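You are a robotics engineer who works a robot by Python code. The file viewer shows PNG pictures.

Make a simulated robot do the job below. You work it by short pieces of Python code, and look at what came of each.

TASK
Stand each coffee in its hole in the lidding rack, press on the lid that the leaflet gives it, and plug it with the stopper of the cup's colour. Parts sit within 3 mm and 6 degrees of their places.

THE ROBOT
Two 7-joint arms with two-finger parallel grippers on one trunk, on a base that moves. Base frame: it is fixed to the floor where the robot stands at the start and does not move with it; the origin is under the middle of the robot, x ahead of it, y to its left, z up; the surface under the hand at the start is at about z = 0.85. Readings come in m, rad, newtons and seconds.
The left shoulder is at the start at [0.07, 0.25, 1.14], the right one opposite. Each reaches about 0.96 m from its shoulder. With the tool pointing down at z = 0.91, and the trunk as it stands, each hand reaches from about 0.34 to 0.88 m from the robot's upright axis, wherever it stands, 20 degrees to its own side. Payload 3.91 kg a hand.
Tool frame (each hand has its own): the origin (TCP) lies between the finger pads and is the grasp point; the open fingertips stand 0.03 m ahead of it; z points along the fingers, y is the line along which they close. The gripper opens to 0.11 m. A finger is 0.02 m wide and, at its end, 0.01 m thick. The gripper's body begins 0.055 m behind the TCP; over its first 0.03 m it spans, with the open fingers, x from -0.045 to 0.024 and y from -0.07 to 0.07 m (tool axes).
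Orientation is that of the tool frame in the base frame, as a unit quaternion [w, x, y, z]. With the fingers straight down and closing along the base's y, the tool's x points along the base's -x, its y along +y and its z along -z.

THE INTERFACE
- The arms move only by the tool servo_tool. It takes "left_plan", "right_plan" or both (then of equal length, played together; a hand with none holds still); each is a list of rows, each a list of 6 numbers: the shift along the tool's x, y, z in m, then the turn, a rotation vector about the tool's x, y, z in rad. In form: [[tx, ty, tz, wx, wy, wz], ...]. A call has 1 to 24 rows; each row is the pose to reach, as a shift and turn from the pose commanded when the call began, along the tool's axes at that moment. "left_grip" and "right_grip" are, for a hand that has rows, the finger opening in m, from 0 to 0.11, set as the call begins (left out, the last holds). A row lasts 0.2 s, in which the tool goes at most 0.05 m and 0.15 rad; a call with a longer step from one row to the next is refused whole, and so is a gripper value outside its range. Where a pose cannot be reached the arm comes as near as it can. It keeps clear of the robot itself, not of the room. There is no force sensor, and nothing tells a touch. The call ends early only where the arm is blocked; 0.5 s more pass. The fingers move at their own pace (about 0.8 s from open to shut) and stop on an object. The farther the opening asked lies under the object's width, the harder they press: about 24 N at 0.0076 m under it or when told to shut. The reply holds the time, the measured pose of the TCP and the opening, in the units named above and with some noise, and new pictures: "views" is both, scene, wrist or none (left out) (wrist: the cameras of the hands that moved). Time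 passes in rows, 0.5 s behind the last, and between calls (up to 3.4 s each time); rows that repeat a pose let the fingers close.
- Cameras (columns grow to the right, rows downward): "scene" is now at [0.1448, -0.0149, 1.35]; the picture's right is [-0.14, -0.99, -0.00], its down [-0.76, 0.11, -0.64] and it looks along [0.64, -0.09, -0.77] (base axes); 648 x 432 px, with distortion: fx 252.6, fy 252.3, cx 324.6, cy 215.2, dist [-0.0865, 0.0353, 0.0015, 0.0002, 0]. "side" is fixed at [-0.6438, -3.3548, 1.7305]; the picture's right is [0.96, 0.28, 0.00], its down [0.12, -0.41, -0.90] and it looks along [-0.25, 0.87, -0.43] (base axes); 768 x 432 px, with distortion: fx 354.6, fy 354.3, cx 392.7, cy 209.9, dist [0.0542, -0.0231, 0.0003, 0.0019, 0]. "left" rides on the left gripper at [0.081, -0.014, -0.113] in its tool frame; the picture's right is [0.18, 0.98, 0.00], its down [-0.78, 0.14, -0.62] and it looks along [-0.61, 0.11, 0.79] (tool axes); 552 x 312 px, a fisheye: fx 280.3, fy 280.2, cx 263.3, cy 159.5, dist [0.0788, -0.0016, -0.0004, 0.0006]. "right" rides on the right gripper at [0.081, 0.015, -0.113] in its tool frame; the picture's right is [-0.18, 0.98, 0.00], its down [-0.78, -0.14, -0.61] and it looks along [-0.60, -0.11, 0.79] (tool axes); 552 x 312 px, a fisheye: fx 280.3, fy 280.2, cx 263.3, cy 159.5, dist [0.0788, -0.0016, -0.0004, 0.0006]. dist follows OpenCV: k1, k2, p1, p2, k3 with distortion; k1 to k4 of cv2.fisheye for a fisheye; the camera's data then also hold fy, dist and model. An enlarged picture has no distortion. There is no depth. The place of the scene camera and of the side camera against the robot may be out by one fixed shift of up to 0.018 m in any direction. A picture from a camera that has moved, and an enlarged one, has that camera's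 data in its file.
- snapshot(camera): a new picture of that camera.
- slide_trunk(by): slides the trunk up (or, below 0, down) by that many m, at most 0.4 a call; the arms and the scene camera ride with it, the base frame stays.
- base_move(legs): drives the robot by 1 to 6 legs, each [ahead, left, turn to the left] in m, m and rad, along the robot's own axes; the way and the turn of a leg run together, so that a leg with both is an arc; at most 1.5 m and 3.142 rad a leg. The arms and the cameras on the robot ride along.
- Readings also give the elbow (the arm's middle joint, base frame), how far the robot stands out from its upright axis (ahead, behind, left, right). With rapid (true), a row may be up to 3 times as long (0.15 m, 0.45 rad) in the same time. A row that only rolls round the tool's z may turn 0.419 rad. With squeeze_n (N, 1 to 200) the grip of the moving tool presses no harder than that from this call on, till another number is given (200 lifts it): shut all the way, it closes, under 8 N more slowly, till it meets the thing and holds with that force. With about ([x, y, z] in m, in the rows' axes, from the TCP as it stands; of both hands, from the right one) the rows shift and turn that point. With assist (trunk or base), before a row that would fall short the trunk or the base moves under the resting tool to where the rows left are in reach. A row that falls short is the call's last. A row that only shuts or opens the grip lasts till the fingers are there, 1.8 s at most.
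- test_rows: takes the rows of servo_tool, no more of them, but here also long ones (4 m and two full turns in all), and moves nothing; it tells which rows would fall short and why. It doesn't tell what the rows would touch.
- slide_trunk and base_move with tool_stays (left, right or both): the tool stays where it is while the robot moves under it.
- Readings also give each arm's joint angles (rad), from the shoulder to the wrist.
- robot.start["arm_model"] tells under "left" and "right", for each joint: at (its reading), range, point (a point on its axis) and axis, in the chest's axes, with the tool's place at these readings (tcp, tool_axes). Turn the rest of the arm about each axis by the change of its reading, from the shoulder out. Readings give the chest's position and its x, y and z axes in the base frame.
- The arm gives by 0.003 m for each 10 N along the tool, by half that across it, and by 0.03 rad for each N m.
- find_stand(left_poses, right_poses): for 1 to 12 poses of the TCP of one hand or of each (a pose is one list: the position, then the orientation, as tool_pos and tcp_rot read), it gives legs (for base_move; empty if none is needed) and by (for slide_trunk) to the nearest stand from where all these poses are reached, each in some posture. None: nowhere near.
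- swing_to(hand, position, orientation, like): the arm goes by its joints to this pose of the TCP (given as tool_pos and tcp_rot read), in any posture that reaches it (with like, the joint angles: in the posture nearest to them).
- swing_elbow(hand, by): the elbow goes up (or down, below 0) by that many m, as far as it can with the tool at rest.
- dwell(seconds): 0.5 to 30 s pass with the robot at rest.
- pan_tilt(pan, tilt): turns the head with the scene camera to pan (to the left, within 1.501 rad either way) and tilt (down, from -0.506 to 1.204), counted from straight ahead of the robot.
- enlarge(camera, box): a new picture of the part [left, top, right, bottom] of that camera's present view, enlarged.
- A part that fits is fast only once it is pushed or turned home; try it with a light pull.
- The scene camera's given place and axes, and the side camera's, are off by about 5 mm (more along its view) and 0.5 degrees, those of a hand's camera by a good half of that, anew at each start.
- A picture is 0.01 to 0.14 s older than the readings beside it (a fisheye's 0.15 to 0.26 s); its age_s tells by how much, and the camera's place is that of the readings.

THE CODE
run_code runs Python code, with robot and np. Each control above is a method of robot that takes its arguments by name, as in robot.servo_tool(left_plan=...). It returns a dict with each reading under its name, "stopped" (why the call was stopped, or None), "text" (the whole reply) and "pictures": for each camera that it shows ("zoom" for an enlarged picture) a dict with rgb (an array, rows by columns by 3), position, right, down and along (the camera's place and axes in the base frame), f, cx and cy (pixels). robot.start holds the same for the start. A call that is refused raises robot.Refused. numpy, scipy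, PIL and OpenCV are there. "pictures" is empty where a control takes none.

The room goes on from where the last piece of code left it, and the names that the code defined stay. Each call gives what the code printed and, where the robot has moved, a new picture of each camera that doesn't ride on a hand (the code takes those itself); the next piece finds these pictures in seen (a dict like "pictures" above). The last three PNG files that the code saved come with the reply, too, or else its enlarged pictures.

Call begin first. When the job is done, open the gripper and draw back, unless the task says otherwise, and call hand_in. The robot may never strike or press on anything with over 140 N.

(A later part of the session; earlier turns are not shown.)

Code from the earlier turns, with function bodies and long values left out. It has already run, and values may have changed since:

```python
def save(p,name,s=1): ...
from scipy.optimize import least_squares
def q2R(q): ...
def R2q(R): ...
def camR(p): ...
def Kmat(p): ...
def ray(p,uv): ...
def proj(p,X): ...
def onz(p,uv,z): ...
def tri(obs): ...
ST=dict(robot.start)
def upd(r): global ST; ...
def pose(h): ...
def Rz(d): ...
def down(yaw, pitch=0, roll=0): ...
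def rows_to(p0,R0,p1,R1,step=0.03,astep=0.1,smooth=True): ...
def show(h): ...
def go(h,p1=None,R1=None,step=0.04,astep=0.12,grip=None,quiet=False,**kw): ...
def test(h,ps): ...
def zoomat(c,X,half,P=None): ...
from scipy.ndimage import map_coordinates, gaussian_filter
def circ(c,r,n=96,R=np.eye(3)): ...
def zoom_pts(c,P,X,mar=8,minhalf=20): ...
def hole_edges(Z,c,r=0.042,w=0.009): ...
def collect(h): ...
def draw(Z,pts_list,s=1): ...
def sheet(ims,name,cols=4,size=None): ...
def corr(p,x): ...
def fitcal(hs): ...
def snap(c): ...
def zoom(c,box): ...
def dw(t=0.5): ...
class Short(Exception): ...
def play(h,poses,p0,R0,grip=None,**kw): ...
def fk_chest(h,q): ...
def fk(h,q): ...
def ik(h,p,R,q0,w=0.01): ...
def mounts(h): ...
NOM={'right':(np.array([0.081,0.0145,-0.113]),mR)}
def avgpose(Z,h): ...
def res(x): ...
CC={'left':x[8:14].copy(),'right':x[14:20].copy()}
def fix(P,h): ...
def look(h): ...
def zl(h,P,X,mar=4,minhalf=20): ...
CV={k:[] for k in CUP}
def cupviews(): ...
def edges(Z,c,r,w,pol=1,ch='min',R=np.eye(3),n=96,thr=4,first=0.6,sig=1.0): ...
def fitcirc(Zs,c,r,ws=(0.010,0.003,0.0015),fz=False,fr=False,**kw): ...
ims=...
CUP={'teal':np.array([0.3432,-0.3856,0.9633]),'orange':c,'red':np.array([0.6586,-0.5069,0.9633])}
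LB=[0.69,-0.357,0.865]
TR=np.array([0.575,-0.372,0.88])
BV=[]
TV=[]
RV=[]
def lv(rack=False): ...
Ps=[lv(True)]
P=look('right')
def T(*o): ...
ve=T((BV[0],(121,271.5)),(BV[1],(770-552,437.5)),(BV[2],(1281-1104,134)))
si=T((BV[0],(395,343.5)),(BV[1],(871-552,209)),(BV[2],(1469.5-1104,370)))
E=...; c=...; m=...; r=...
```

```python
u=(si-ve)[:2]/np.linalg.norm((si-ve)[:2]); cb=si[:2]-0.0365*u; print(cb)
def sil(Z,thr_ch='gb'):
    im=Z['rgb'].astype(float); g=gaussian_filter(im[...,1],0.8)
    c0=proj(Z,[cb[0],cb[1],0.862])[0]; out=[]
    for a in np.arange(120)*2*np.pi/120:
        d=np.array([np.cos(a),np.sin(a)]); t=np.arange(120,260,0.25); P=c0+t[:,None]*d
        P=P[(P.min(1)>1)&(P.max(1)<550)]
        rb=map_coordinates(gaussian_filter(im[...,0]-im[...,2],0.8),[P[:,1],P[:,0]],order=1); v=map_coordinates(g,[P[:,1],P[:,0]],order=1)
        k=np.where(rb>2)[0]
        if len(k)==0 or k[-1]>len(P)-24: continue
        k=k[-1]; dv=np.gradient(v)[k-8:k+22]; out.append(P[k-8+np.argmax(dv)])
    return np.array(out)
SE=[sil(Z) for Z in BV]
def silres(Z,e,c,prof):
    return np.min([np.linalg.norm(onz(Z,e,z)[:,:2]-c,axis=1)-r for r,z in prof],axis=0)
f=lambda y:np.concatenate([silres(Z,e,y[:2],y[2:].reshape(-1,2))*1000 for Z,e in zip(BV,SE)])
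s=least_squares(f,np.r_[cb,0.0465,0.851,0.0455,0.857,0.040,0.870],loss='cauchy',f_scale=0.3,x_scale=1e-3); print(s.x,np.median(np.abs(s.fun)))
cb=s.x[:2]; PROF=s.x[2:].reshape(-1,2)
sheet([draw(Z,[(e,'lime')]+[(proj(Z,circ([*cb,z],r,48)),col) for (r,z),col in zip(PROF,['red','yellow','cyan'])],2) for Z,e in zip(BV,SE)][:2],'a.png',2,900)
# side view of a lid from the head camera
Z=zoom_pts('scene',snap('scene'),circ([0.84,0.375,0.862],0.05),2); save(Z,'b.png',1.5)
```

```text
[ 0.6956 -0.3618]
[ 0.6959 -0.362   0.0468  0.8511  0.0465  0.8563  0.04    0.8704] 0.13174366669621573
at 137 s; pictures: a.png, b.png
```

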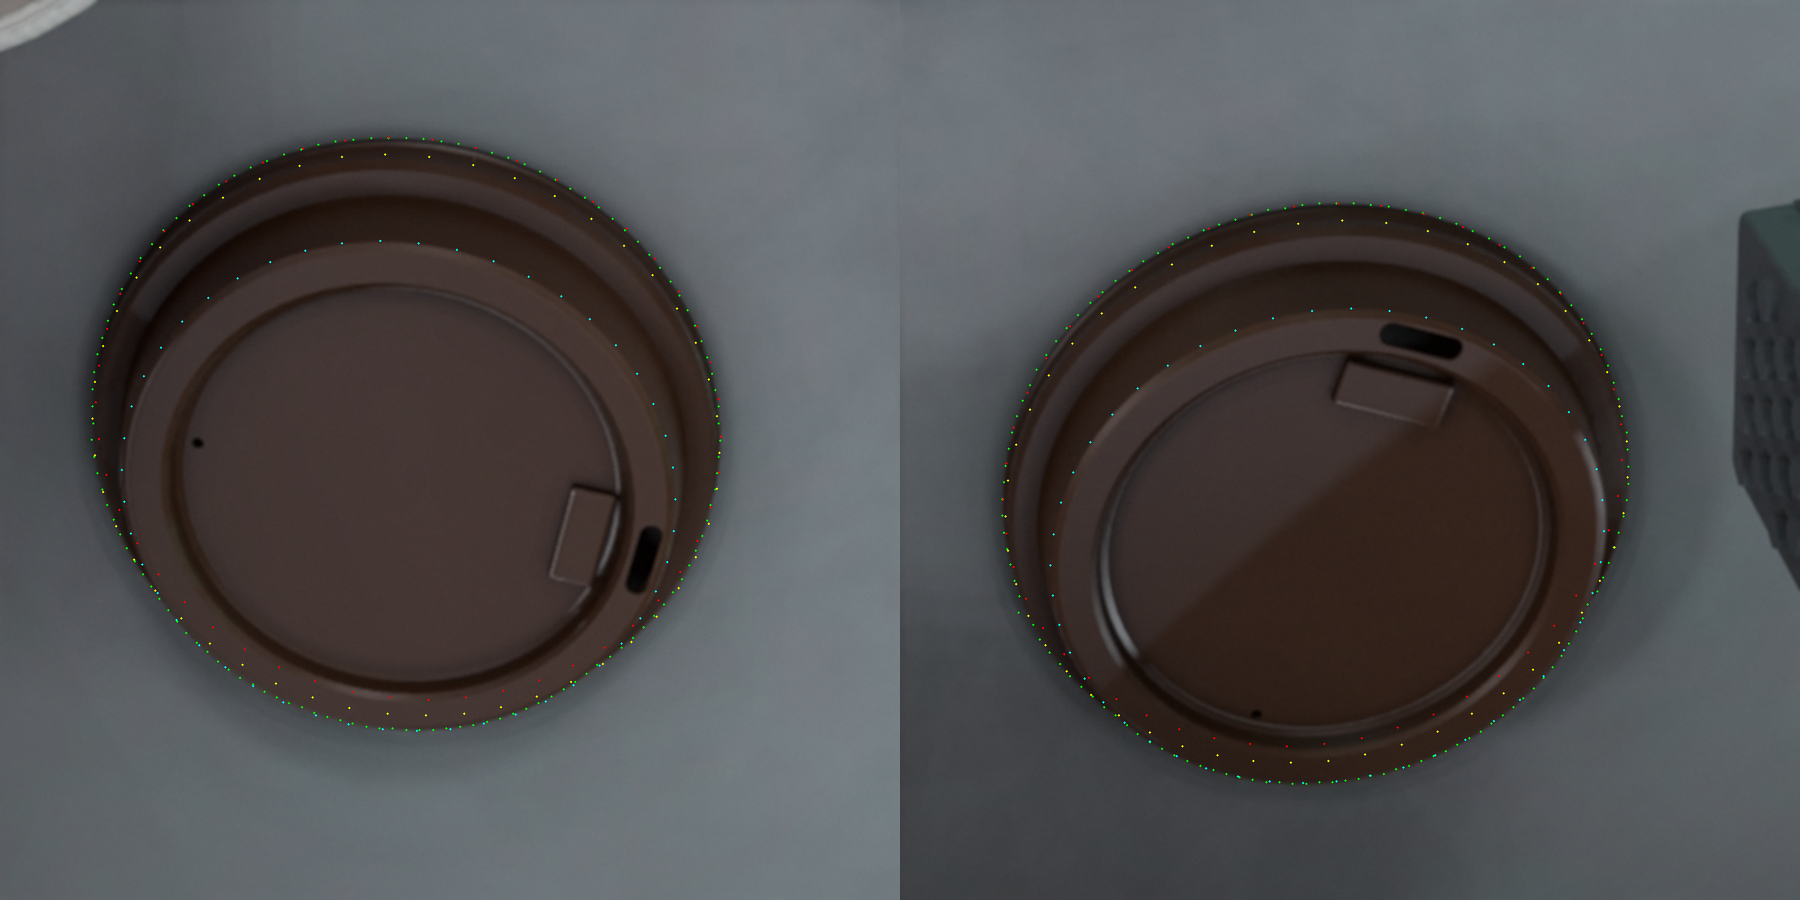

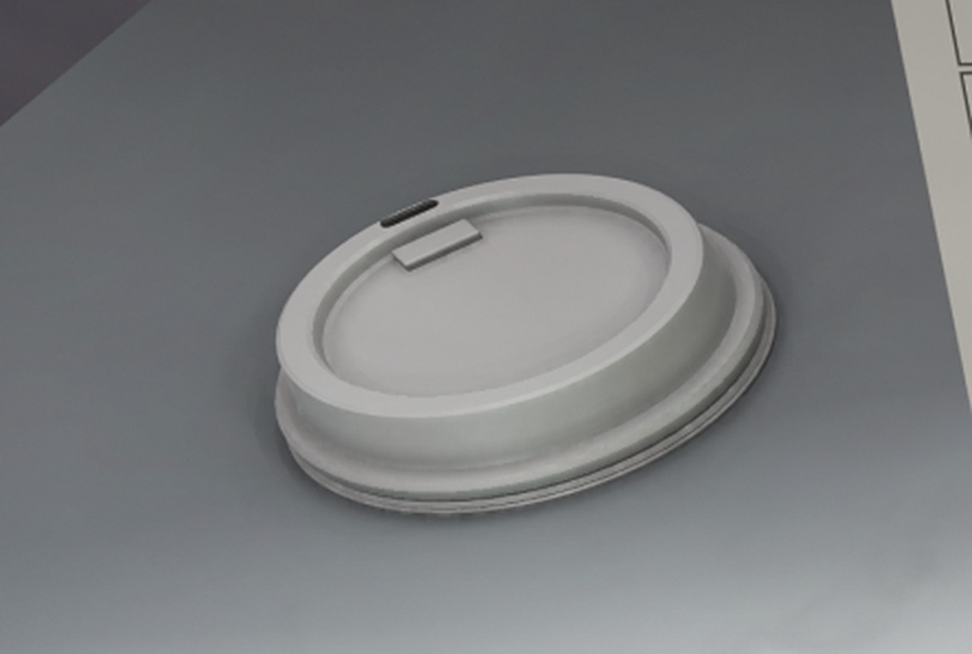

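```python
YAW=-20.3
LID={'brown':(cb.copy(),134.6)}
def rel(h,d,n=None,yaw=0,step=0.02,grip=None,quiet=False,**kw):
    # move by d (base axes) from the commanded pose
    p0,R0=pose(h); R1=Rz(yaw)@R0
    r=play(h,rows_to(p0,R0,p0+np.array(d,float),R1,step,0.1),p0,R0,grip,**kw)
    if not quiet: show(h)
    return r
def grip(h,g,n=1,**kw):
    r=upd(robot.servo_tool(**{h+'_plan':[[0,0,0,0,0,0]]*n,h+'_grip':float(g)},**kw)); show(h); return r
c=CUP['orange']
go('right',[0.45,-0.40,1.08],down(0),quiet=True)
go('right',[c[0],c[1],1.02],down(YAW)); dw()
P=look('right'); Z=zl('right',P,circ(c,0.056)); cc,r,E,m=fitcirc([Z],c,0.0443,ws=(0.005,0.002),fz=True); print(cc,r,m)
go('right',[c[0],c[1],0.9715],down(YAW),step=0.02); dw()
P=look('right'); save(P,'a.png',2)
save(zoom_pts('scene',snap('scene'),circ(c,0.09),2),'b.png')
```

```text
right pos [ 0.4717 -0.4949  1.0203] ypr [-20.28   0.31   0.41] gap 0.11 q [2.04, 1.454, -1.894, 1.925, 1.677, -1.684, 0.822] t 140.5
[ 0.4705 -0.4946  0.9633] 0.044413082449127304 0.11451043239691164
right pos [ 0.4697 -0.4945  0.97  ] ypr [-20.15  -0.15  -0.21] gap 0.11 q [1.951, 1.468, -1.925, 1.953, 1.607, -1.574, 0.829] t 142.1
at 143 s; pictures: scene, side, a.png, b.png
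```

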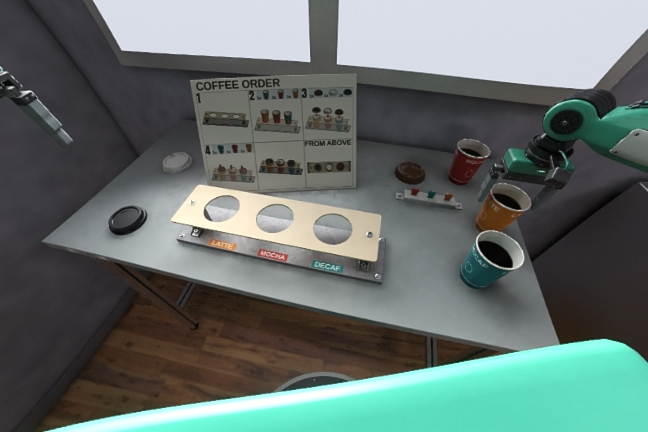

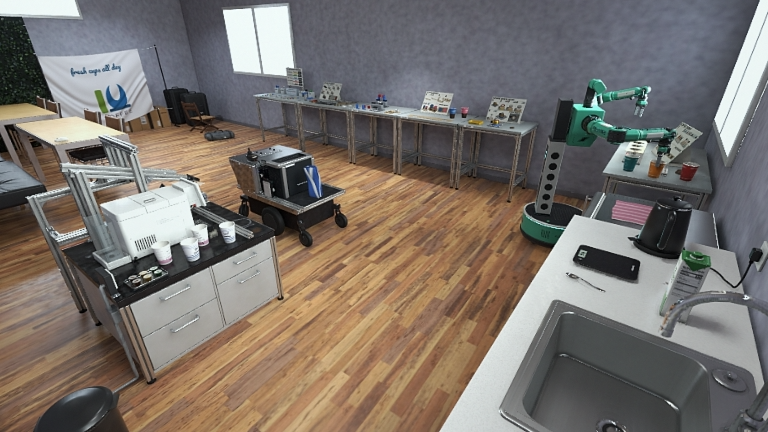

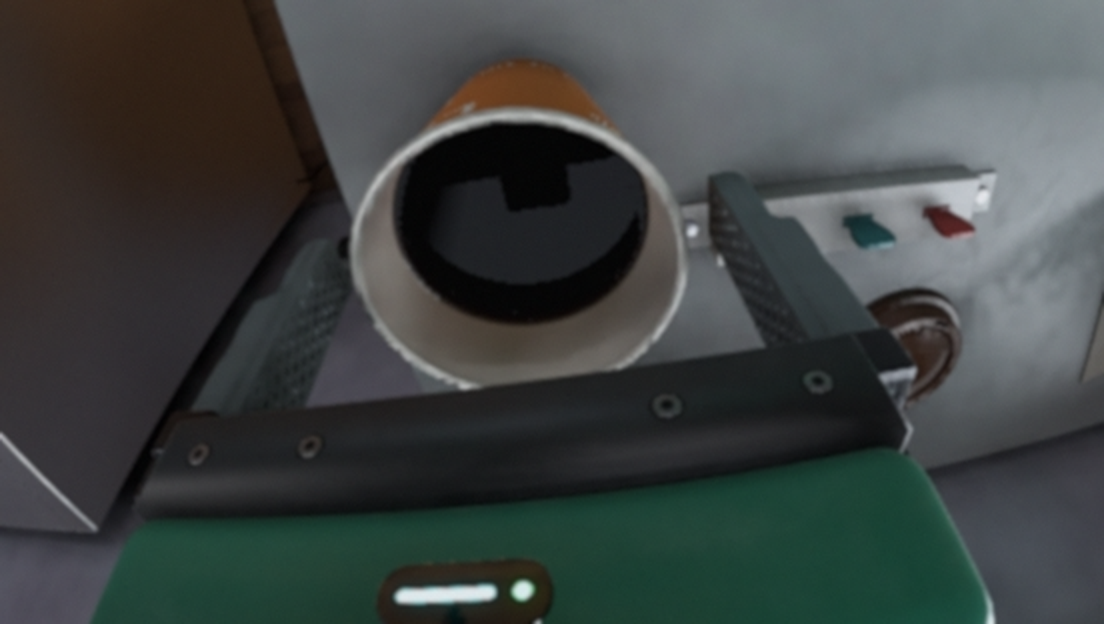

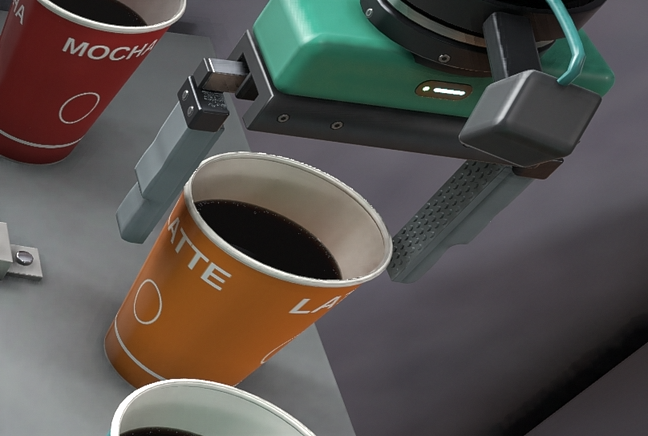

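```python
def intool(Z,h):
    Q=dict(Z); Q['position']=NOM[h][0]; Q['right'],Q['down'],Q['along']=NOM[h][1].T; return corr(Q,CC[h])
P=snap('right'); Pt=intool(P,'right'); ims=[]
for sgn in (-1,1):
    tips=np.array([[a,sgn*0.055,z] for a in(-0.01,0.01) for z in (0.03,0.02,0.01,0)])
    Z=intool(zoom_pts('right',Pt,tips,15),'right'); ims.append(draw(Z,[(proj(Z,tips),'red')]))
grip('right',0.0,n=6,squeeze_n=10)
rel('right',[0,0,0.015],step=0.01); dw()
ims.append(zoom_pts('scene',snap('scene'),circ(c,0.09),2)); ims.append(snap('right'))
sheet(ims,'a.png',2)
```

```text
right pos [ 0.4695 -0.4941  0.97  ] ypr [-20.51  -0.13  -0.09] gap 0.0813 q [1.948, 1.466, -1.923, 1.953, 1.609, -1.576, 0.836] t 145.4
right pos [ 0.4688 -0.4948  0.987 ] ypr [-20.51  -0.38  -0.16] gap 0.0838 q [1.963, 1.468, -1.895, 1.953, 1.621, -1.611, 0.836] t 146.7
at 147 s; pictures: scene, side, a.png
```

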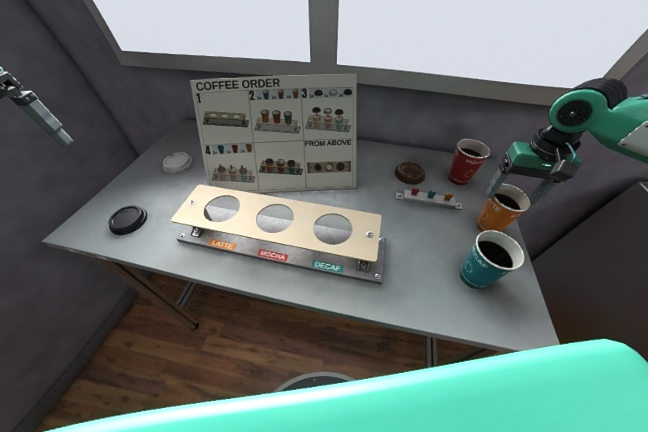

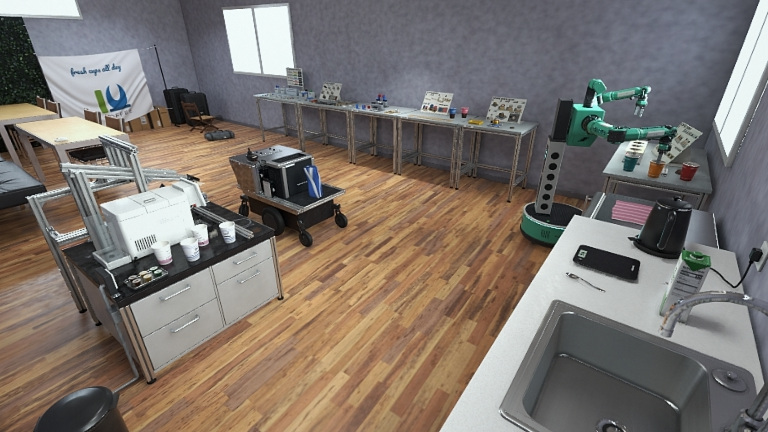

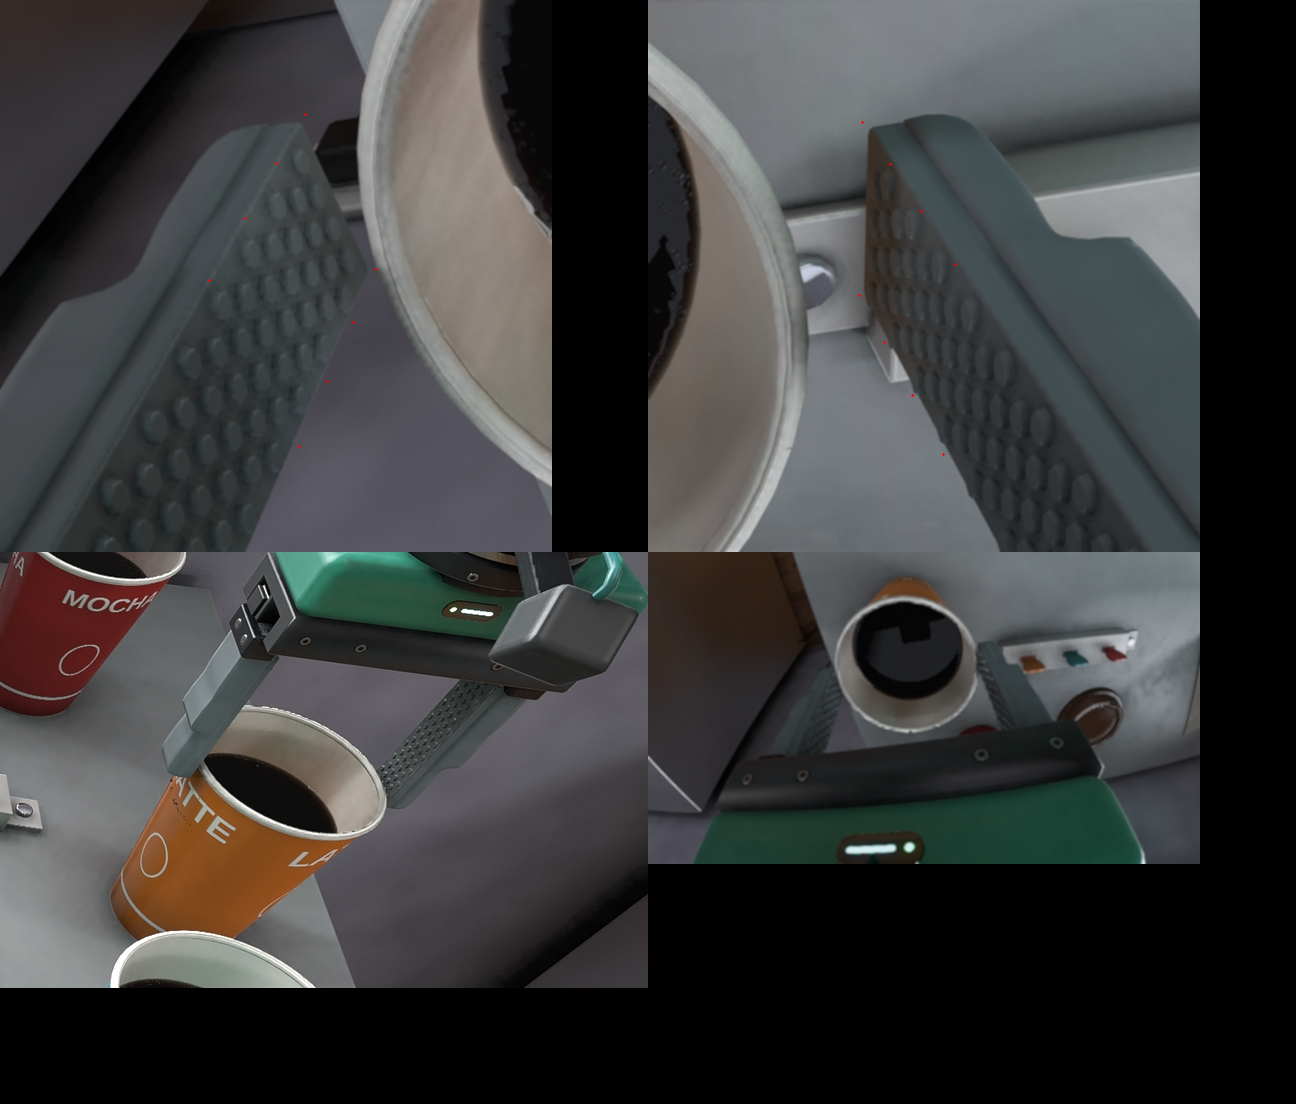

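```python
P=look('right'); Z=zl('right',P,circ(c,0.056)); cc,r,E,m=fitcirc([Z],c,0.0443,ws=(0.005,0.002),fr=True); print(cc,r,m)
X=onz(Z,E[0],cc[2]); d=X[:,:2]-cc[:2]; print(np.c_[np.degrees(np.arctan2(d[:,1],d[:,0])),np.linalg.norm(d,axis=1)*1000].round(1)[::4].T)
draw(Z,[(E[0],'lime'),(proj(Z,circ(cc,r)),'red')],2).save('a.png')
S=snap('scene'); save(zoom_pts('scene',S,circ(c-[0,0,0.02],0.055),2),'b.png',1.6)
dw(1); show('right')
```

```text
[ 0.4705 -0.4954  0.9608] 0.0443 0.8275995579345857
[[   0.6   15.5   30.4   45.2   63.7   97.1  111.9  126.9  141.8  156.8  171.8 -173.1 -158.  -142.8 -127.6  -85.9  -70.7  -55.6  -40.6  -25.6  -10.6]
 [  45.    44.3   43.3   42.8   42.9   42.7   43.1   45.4   44.8   45.    45.    43.9   42.8   41.8   45.    41.9   42.7   43.9   44.8   45.3   45.3]]
right pos [ 0.4689 -0.4948  0.9869] ypr [-20.39  -0.29  -0.3 ] gap 0.081 q [1.962, 1.466, -1.897, 1.951, 1.623, -1.613, 0.836] t 148.2
at 148 s; pictures: scene, side, a.png, b.png
```

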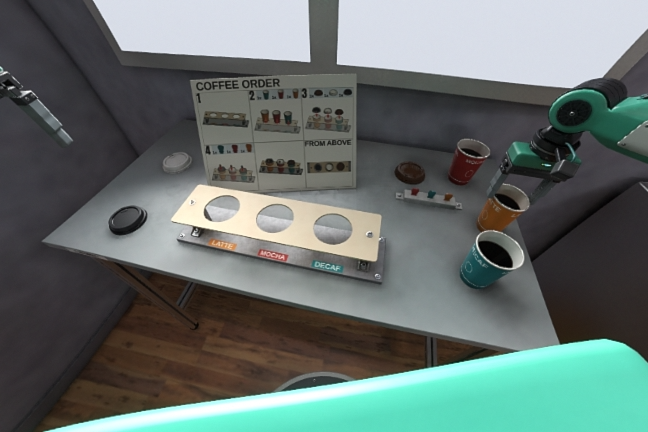

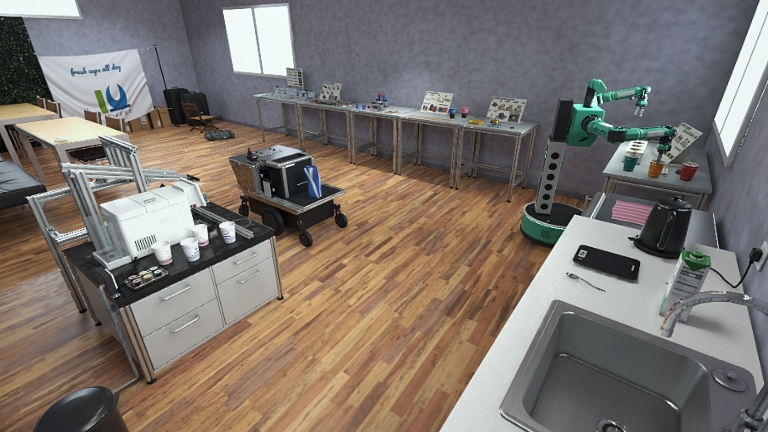

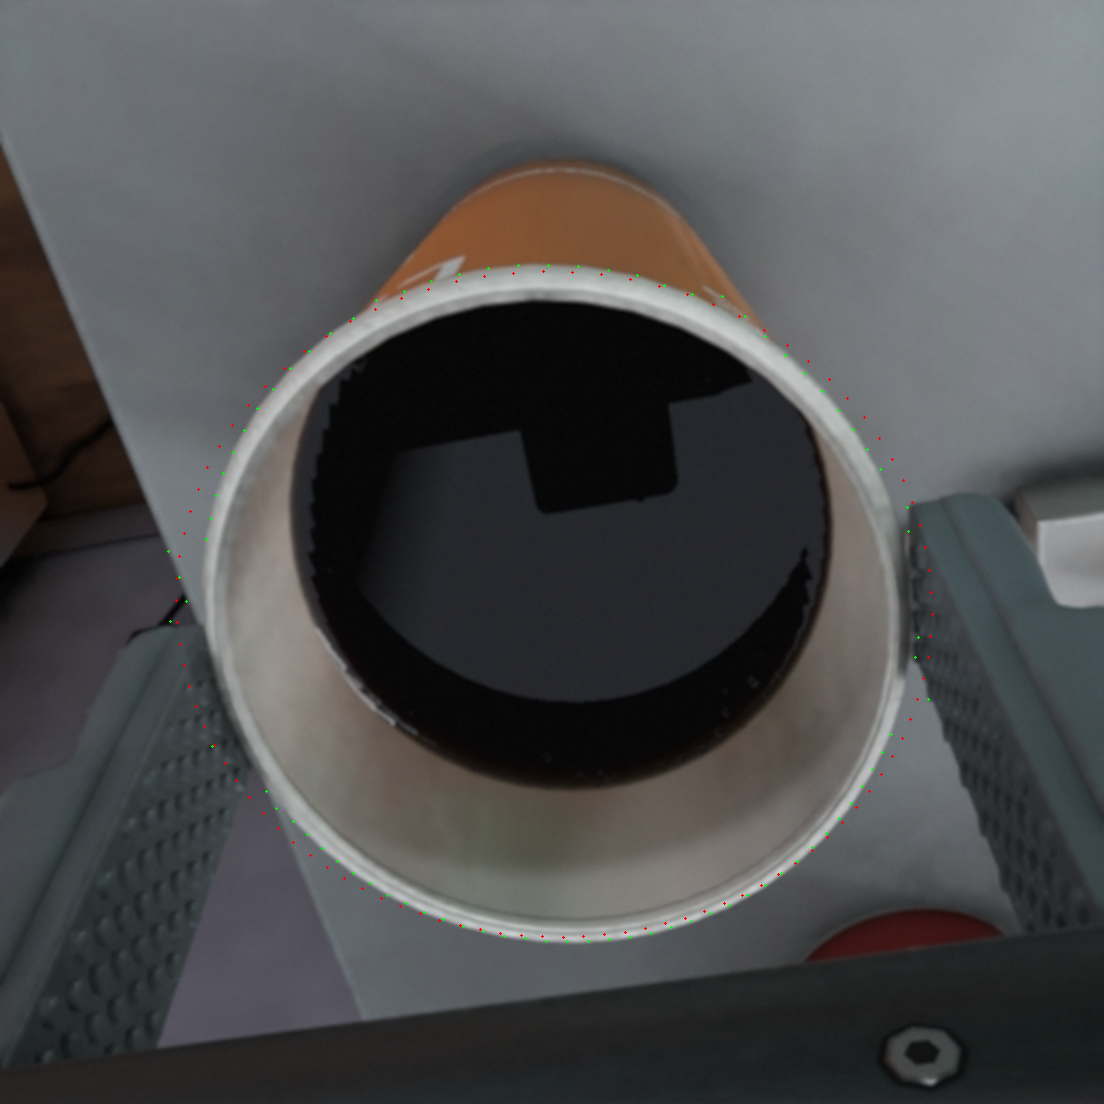

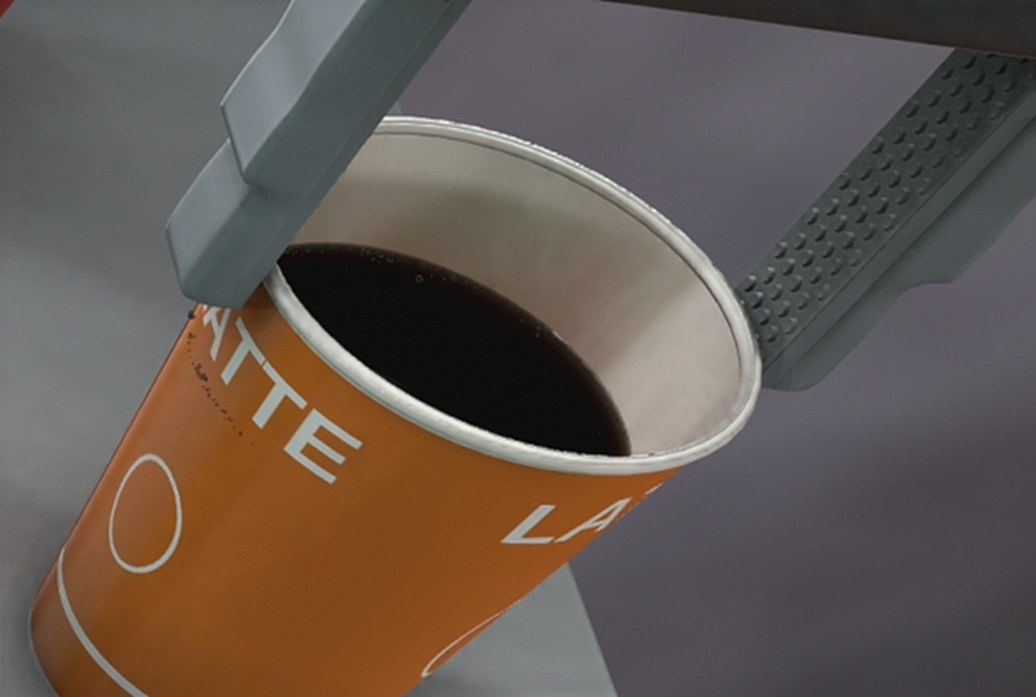

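```python
print([dw(0.5)['right_finger_gap'] for i in range(6)])
grip('right',0.105,n=3,squeeze_n=200); dw()
P=look('right'); Z=zl('right',P,circ(c,0.056)); cc,r,E,m=fitcirc([Z],c,0.0443,ws=(0.005,0.002),fz=True); print(cc,r,m)
X=onz(Z,E[0],cc[2]); d=X[:,:2]-cc[:2]; print(np.c_[np.degrees(np.arctan2(d[:,1],d[:,0])),np.linalg.norm(d,axis=1)*1000].round(1)[::4].T)
S=snap('scene'); sheet([draw(Z,[(E[0],'lime'),(proj(Z,circ(cc,r)),'red')]),zoom_pts('scene',S,circ(c-[0,0,0.04],0.075),2)],'a.png')
```

```text
[0.0806, 0.0806, 0.0806, 0.0806, 0.0806, 0.0806]
right pos [ 0.4689 -0.4941  0.9868] ypr [-20.39  -0.17  -0.32] gap 0.1049 q [1.962, 1.466, -1.897, 1.951, 1.623, -1.613, 0.836] t 152.2
[ 0.47   -0.4946  0.9633] 0.04402317789058903 0.6731156430172178
[[   0.    15.    30.    45.    60.    82.5   97.5  112.5  127.5  142.5  157.5  172.5 -172.5 -157.5 -142.5 -127.5 -112.5  -97.5  -82.5  -67.5  -52.5  -37.5
   -22.5   -7.5]
 [  44.6   43.9   43.3   42.7   42.3   42.4   42.6   43.2   45.1   44.4   44.7   44.6   44.3   43.8   43.2   43.    42.7   42.9   43.3   44.    44.5   44.8
    44.9   44.8]]
at 153 s; pictures: scene, side, a.png
```

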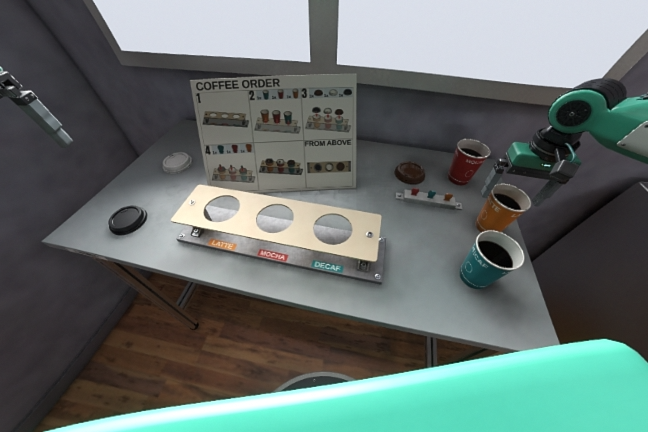

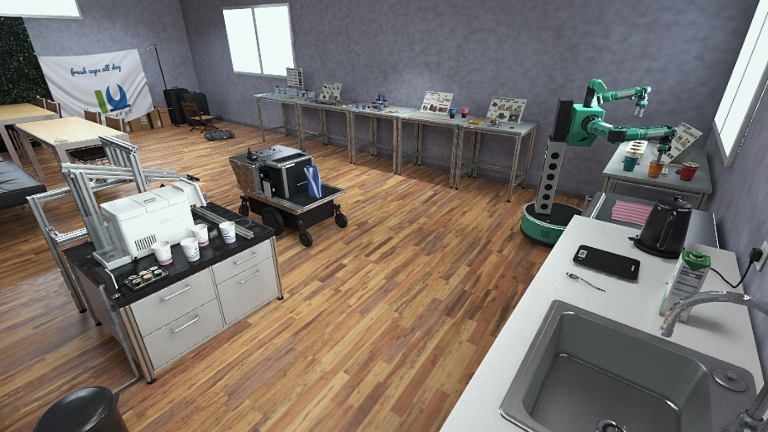

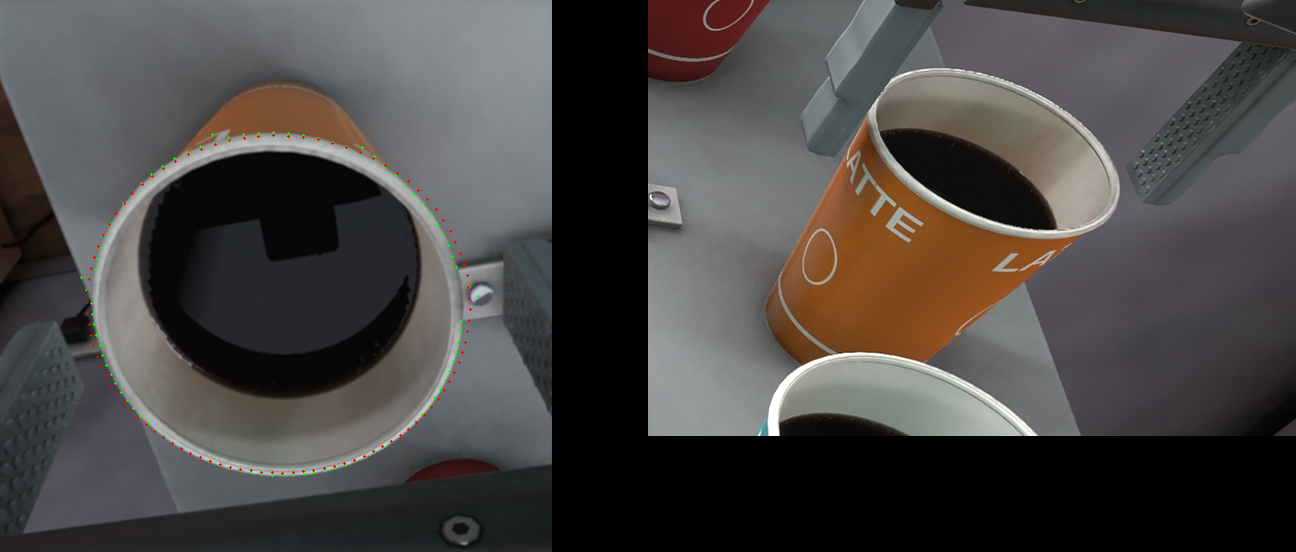

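```python
def ovality(h,c,r0=0.0443,**kw):
    P=look(h); Z=zl(h,P,circ(c,0.056)); cc,r,E,m=fitcirc([Z],c,r0,ws=(0.005,0.003),fz=True,**kw)
    X=onz(Z,E[0],cc[2]); d=X[:,:2]-cc[:2]; a=np.arctan2(d[:,1],d[:,0]); rr=np.linalg.norm(d,axis=1)*1000
    A=np.c_[np.ones_like(a),np.cos(a),np.sin(a),np.cos(2*a),np.sin(2*a)]
    k=least_squares(lambda k:A@k-rr,[44.3,0,0,0,0],loss='cauchy',f_scale=0.2).x
    print('centre',cc[:2]+k[1:3]/1000,'r %.2f oval amp %.2f at %.0f'%(k[0],np.hypot(k[3],k[4]),np.degrees(np.arctan2(k[4],k[3]))/2))
    return Z
for t in (0.5,3,10,20):
    dw(t); Z=ovality('right',c)
save(Z,'a.png')
```

```text
centre [ 0.47   -0.4949] r 43.64 oval amp 1.16 at -22
centre [ 0.47  -0.495] r 43.63 oval amp 1.16 at -21
centre [ 0.47  -0.495] r 43.63 oval amp 1.16 at -21
centre [ 0.47  -0.495] r 43.63 oval amp 1.16 at -21
at 186 s; pictures: scene, side, a.png
```

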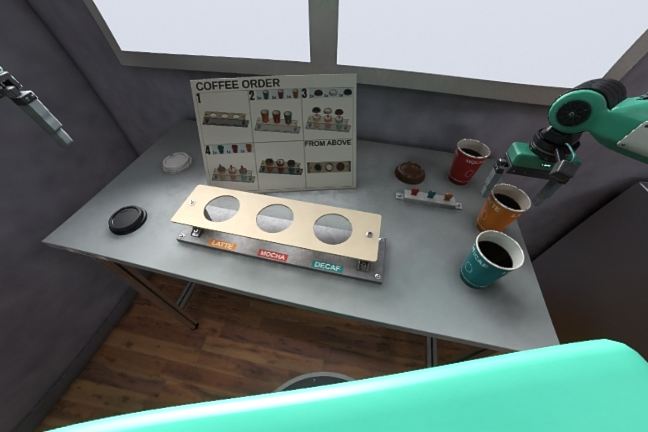

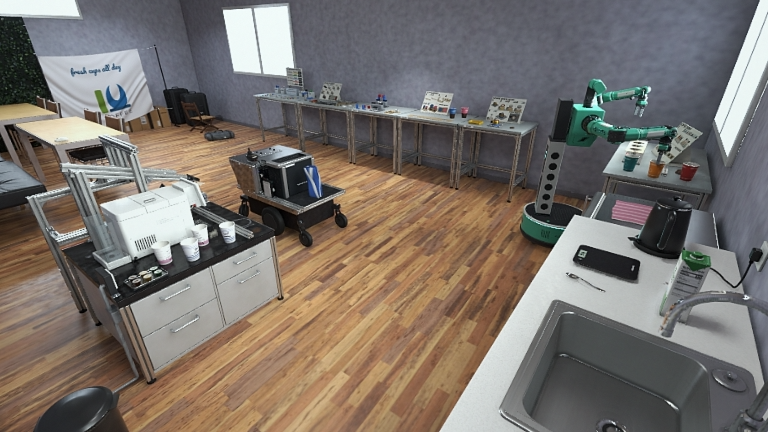

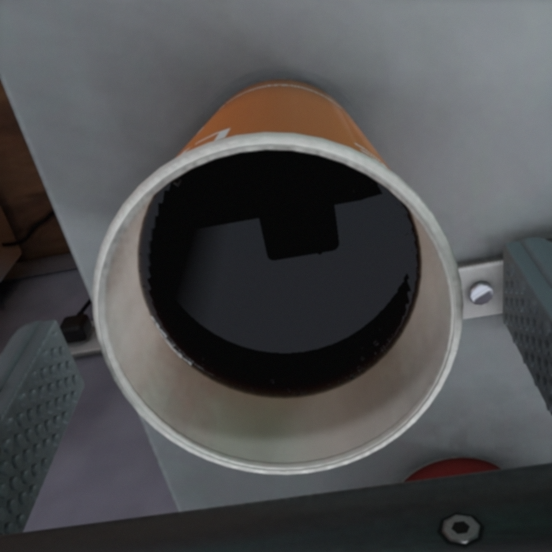

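```python
def rim_in_hand(h,z0=0.008):
    P=intool(snap(h),h); Z=intool(zoom_pts(h,P,circ([0,0,z0],0.055),2),h)
    cc,r,E,m=fitcirc([Z],[0,0,z0],0.0443,ws=(0.008,0.004,0.003),fr=True); return Z,cc,E
go('right',[0.470,-0.495,0.9715],down(YAW),step=0.01); dw()
Z0,cc,E=rim_in_hand('right'); print(cc)
grip('right',0.090,n=2)
grip('right',0.0815,n=3); print(dw(0.5)['right_finger_gap'])
Z1,cc,E=rim_in_hand('right'); print(cc)
rel('right',[0,0,0.006],step=0.003); print(dw(0.5)['right_finger_gap'])
Z2,cc,E=rim_in_hand('right'); print(cc)
sheet([Z0,Z1,Z2],'a.png')
```

```text
right pos [ 0.4701 -0.4956  0.9698] ypr [-20.51  -0.07   0.25] gap 0.1049 q [1.932, 1.47, -1.908, 1.946, 1.613, -1.573, 0.827] t 187.2
[ 0.     -0.0002  0.0105]
right pos [ 0.4702 -0.4956  0.9701] ypr [-20.28  -0.05   0.36] gap 0.0895 q [1.932, 1.47, -1.908, 1.946, 1.613, -1.574, 0.827] t 188.5
right pos [ 0.4704 -0.4954  0.9702] ypr [-20.39   0.02   0.11] gap 0.0833 q [1.932, 1.466, -1.908, 1.944, 1.614, -1.576, 0.827] t 189.5
0.0833
[-0.0005 -0.0004  0.0137]
right pos [ 0.4698 -0.4964  0.976 ] ypr [-20.51   0.15   0.21] gap 0.0829 q [1.937, 1.47, -1.899, 1.946, 1.62, -1.588, 0.829] t 191.2
0.083
[-0.0002 -0.0018  0.0138]
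at 192 s; pictures: scene, side, a.png
```

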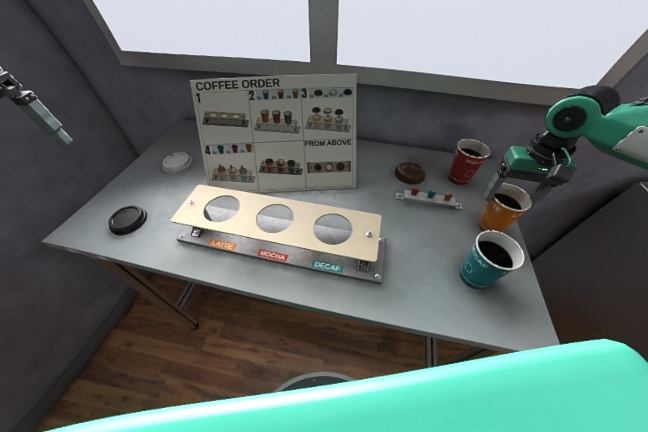

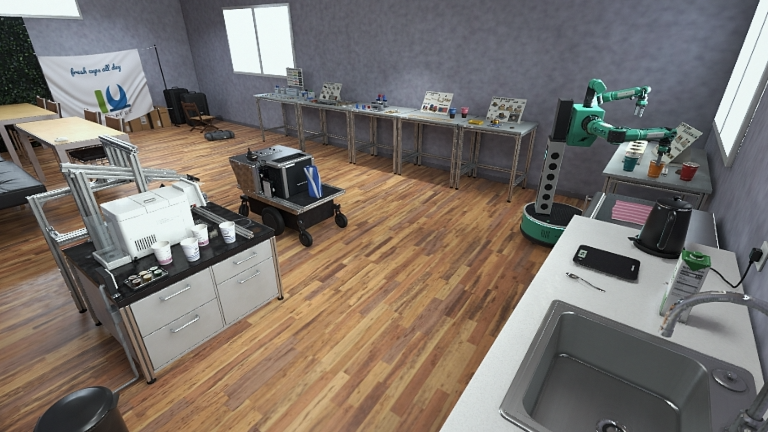

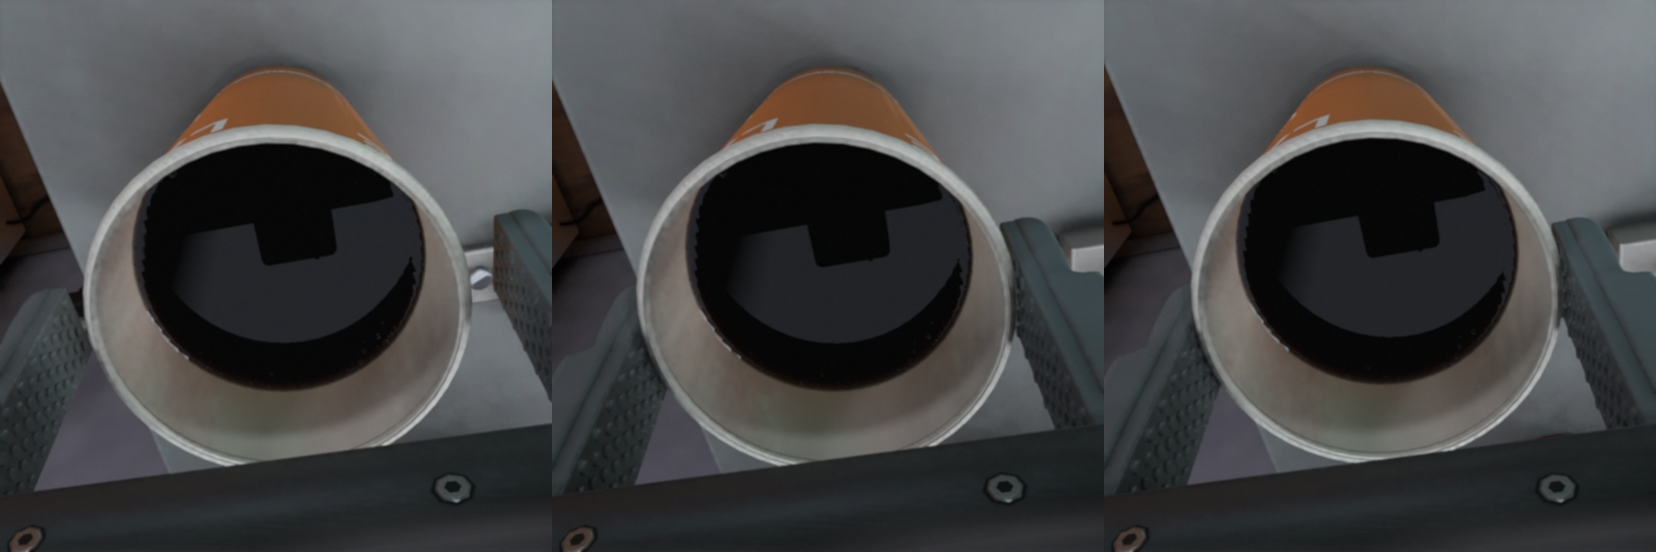

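```python
BOX=None
def hand_rim(h='right'):
    P=intool(snap(h),h); Z=intool(zoom_pts(h,P,circ([0,0,0.008],0.055),2),h)
    g=gaussian_filter(Z['rgb'].astype(float).min(2),1)[:,265:285].mean(1); d=np.gradient(g); k=np.argmax(d[60:200])+60
    w=np.clip(d[k-3:k+4],0,None); v=(np.arange(k-3,k+4)*w).sum()/w.sum()
    dd=ray(Z,(275,v))[0]; o=Z['position']; t=(0.0448-o[0])/dd[0]
    return Z,(o+t*dd)[2]
for Zq in (Z0,Z1,Z2):
    g=gaussian_filter(Zq['rgb'].astype(float).min(2),1)[:,265:285].mean(1); print(np.argmax(np.gradient(g)[60:200])+60,end=' ')
print()
for t in (0.5,1,2,3):
    dw(t); Z,z=hand_rim(); print(ST['right_finger_gap'],round(z*1000,2))
rel('right',[0,0,0.006],step=0.003)
for t in (0.5,2):
    dw(t); Z,z=hand_rim(); print(ST['right_finger_gap'],round(z*1000,2))
S=snap('scene'); sheet([Z,zoom_pts('scene',S,circ(c,0.09),2)],'a.png')
```

```text
124 124 119 
0.083 10.71
0.083 10.72
0.083 10.73
0.083 10.74
right pos [ 0.4703 -0.4973  0.9811] ypr [-20.39   0.15   0.21] gap 0.0829 q [1.943, 1.468, -1.89, 1.943, 1.625, -1.6, 0.827] t 199.3
0.0828 14.21
0.0828 14.25
at 202 s; pictures: scene, side, a.png
```

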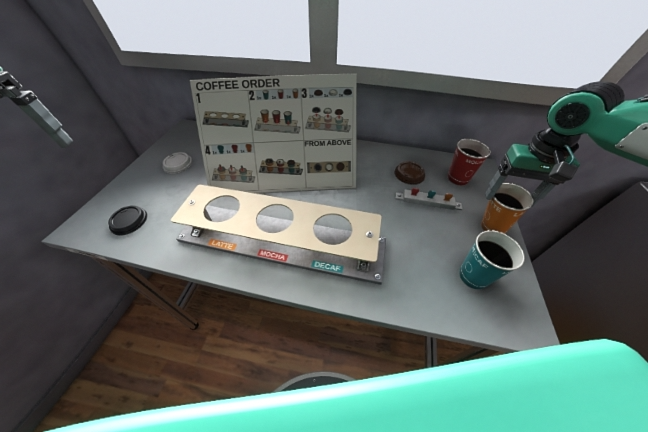

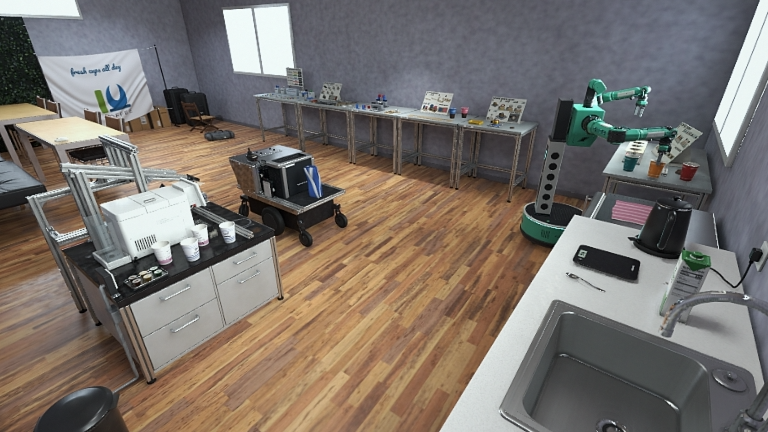

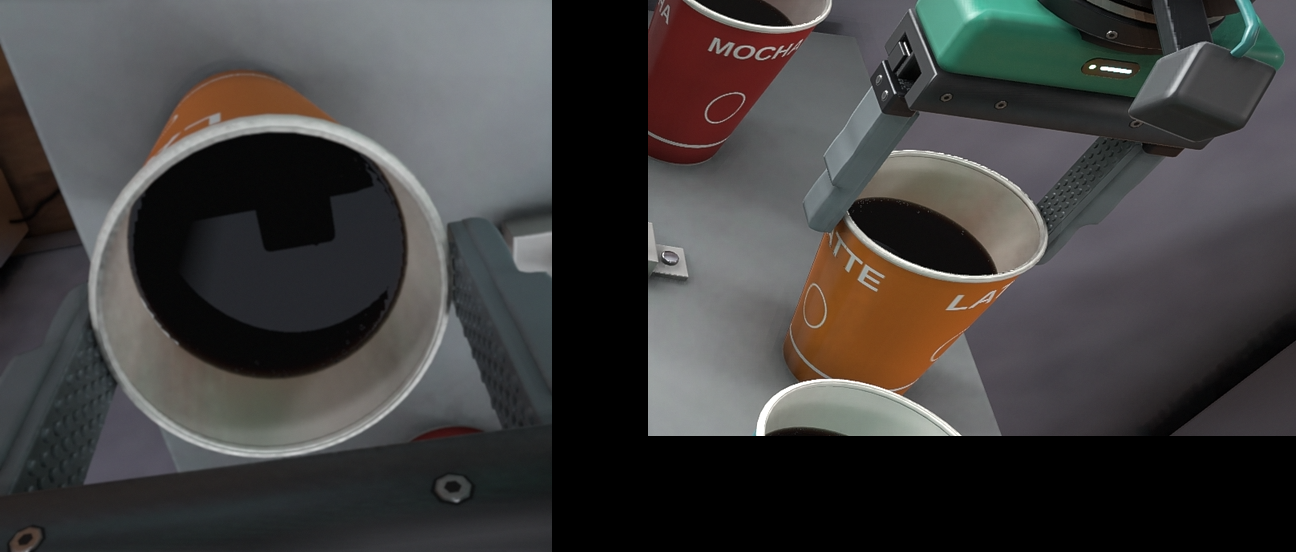

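```python
rel('right',[0,0.001,-0.008],step=0.002); dw()
Z,z=hand_rim(); print(z); Za=Z
grip('right',0.087,n=3); dw(0.5)
grip('right',0.11,n=3); dw(1)
go('right',[0.470,-0.497,1.01],down(YAW),step=0.015); dw()
Z=ovality('right',c)
S=snap('scene'); sheet([Za,Z,zoom_pts('scene',S,circ(c-[0,0,.03],0.09),2)],'a.png')
```

```text
right pos [ 0.4697 -0.4941  0.9753] ypr [-20.39   0.15   0.21] gap 0.0826 q [1.932, 1.466, -1.892, 1.946, 1.621, -1.588, 0.831] t 203.4
0.00838877935368533
right pos [ 0.4703 -0.4937  0.9747] ypr [-20.39   0.15   0.21] gap 0.0869 q [1.929, 1.466, -1.894, 1.946, 1.62, -1.585, 0.831] t 204.9
right pos [ 0.4703 -0.4939  0.9747] ypr [-20.39   0.27   0.19] gap 0.1102 q [1.929, 1.466, -1.894, 1.944, 1.62, -1.587, 0.831] t 206.4
right pos [ 0.4695 -0.4972  1.0098] ypr [-20.39  -0.19   0.27] gap 0.1102 q [1.965, 1.47, -1.838, 1.939, 1.651, -1.665, 0.826] t 208.9
centre [ 0.4656 -0.5059] r 44.32 oval amp 0.15 at -28
at 209 s; pictures: scene, side, a.png
```

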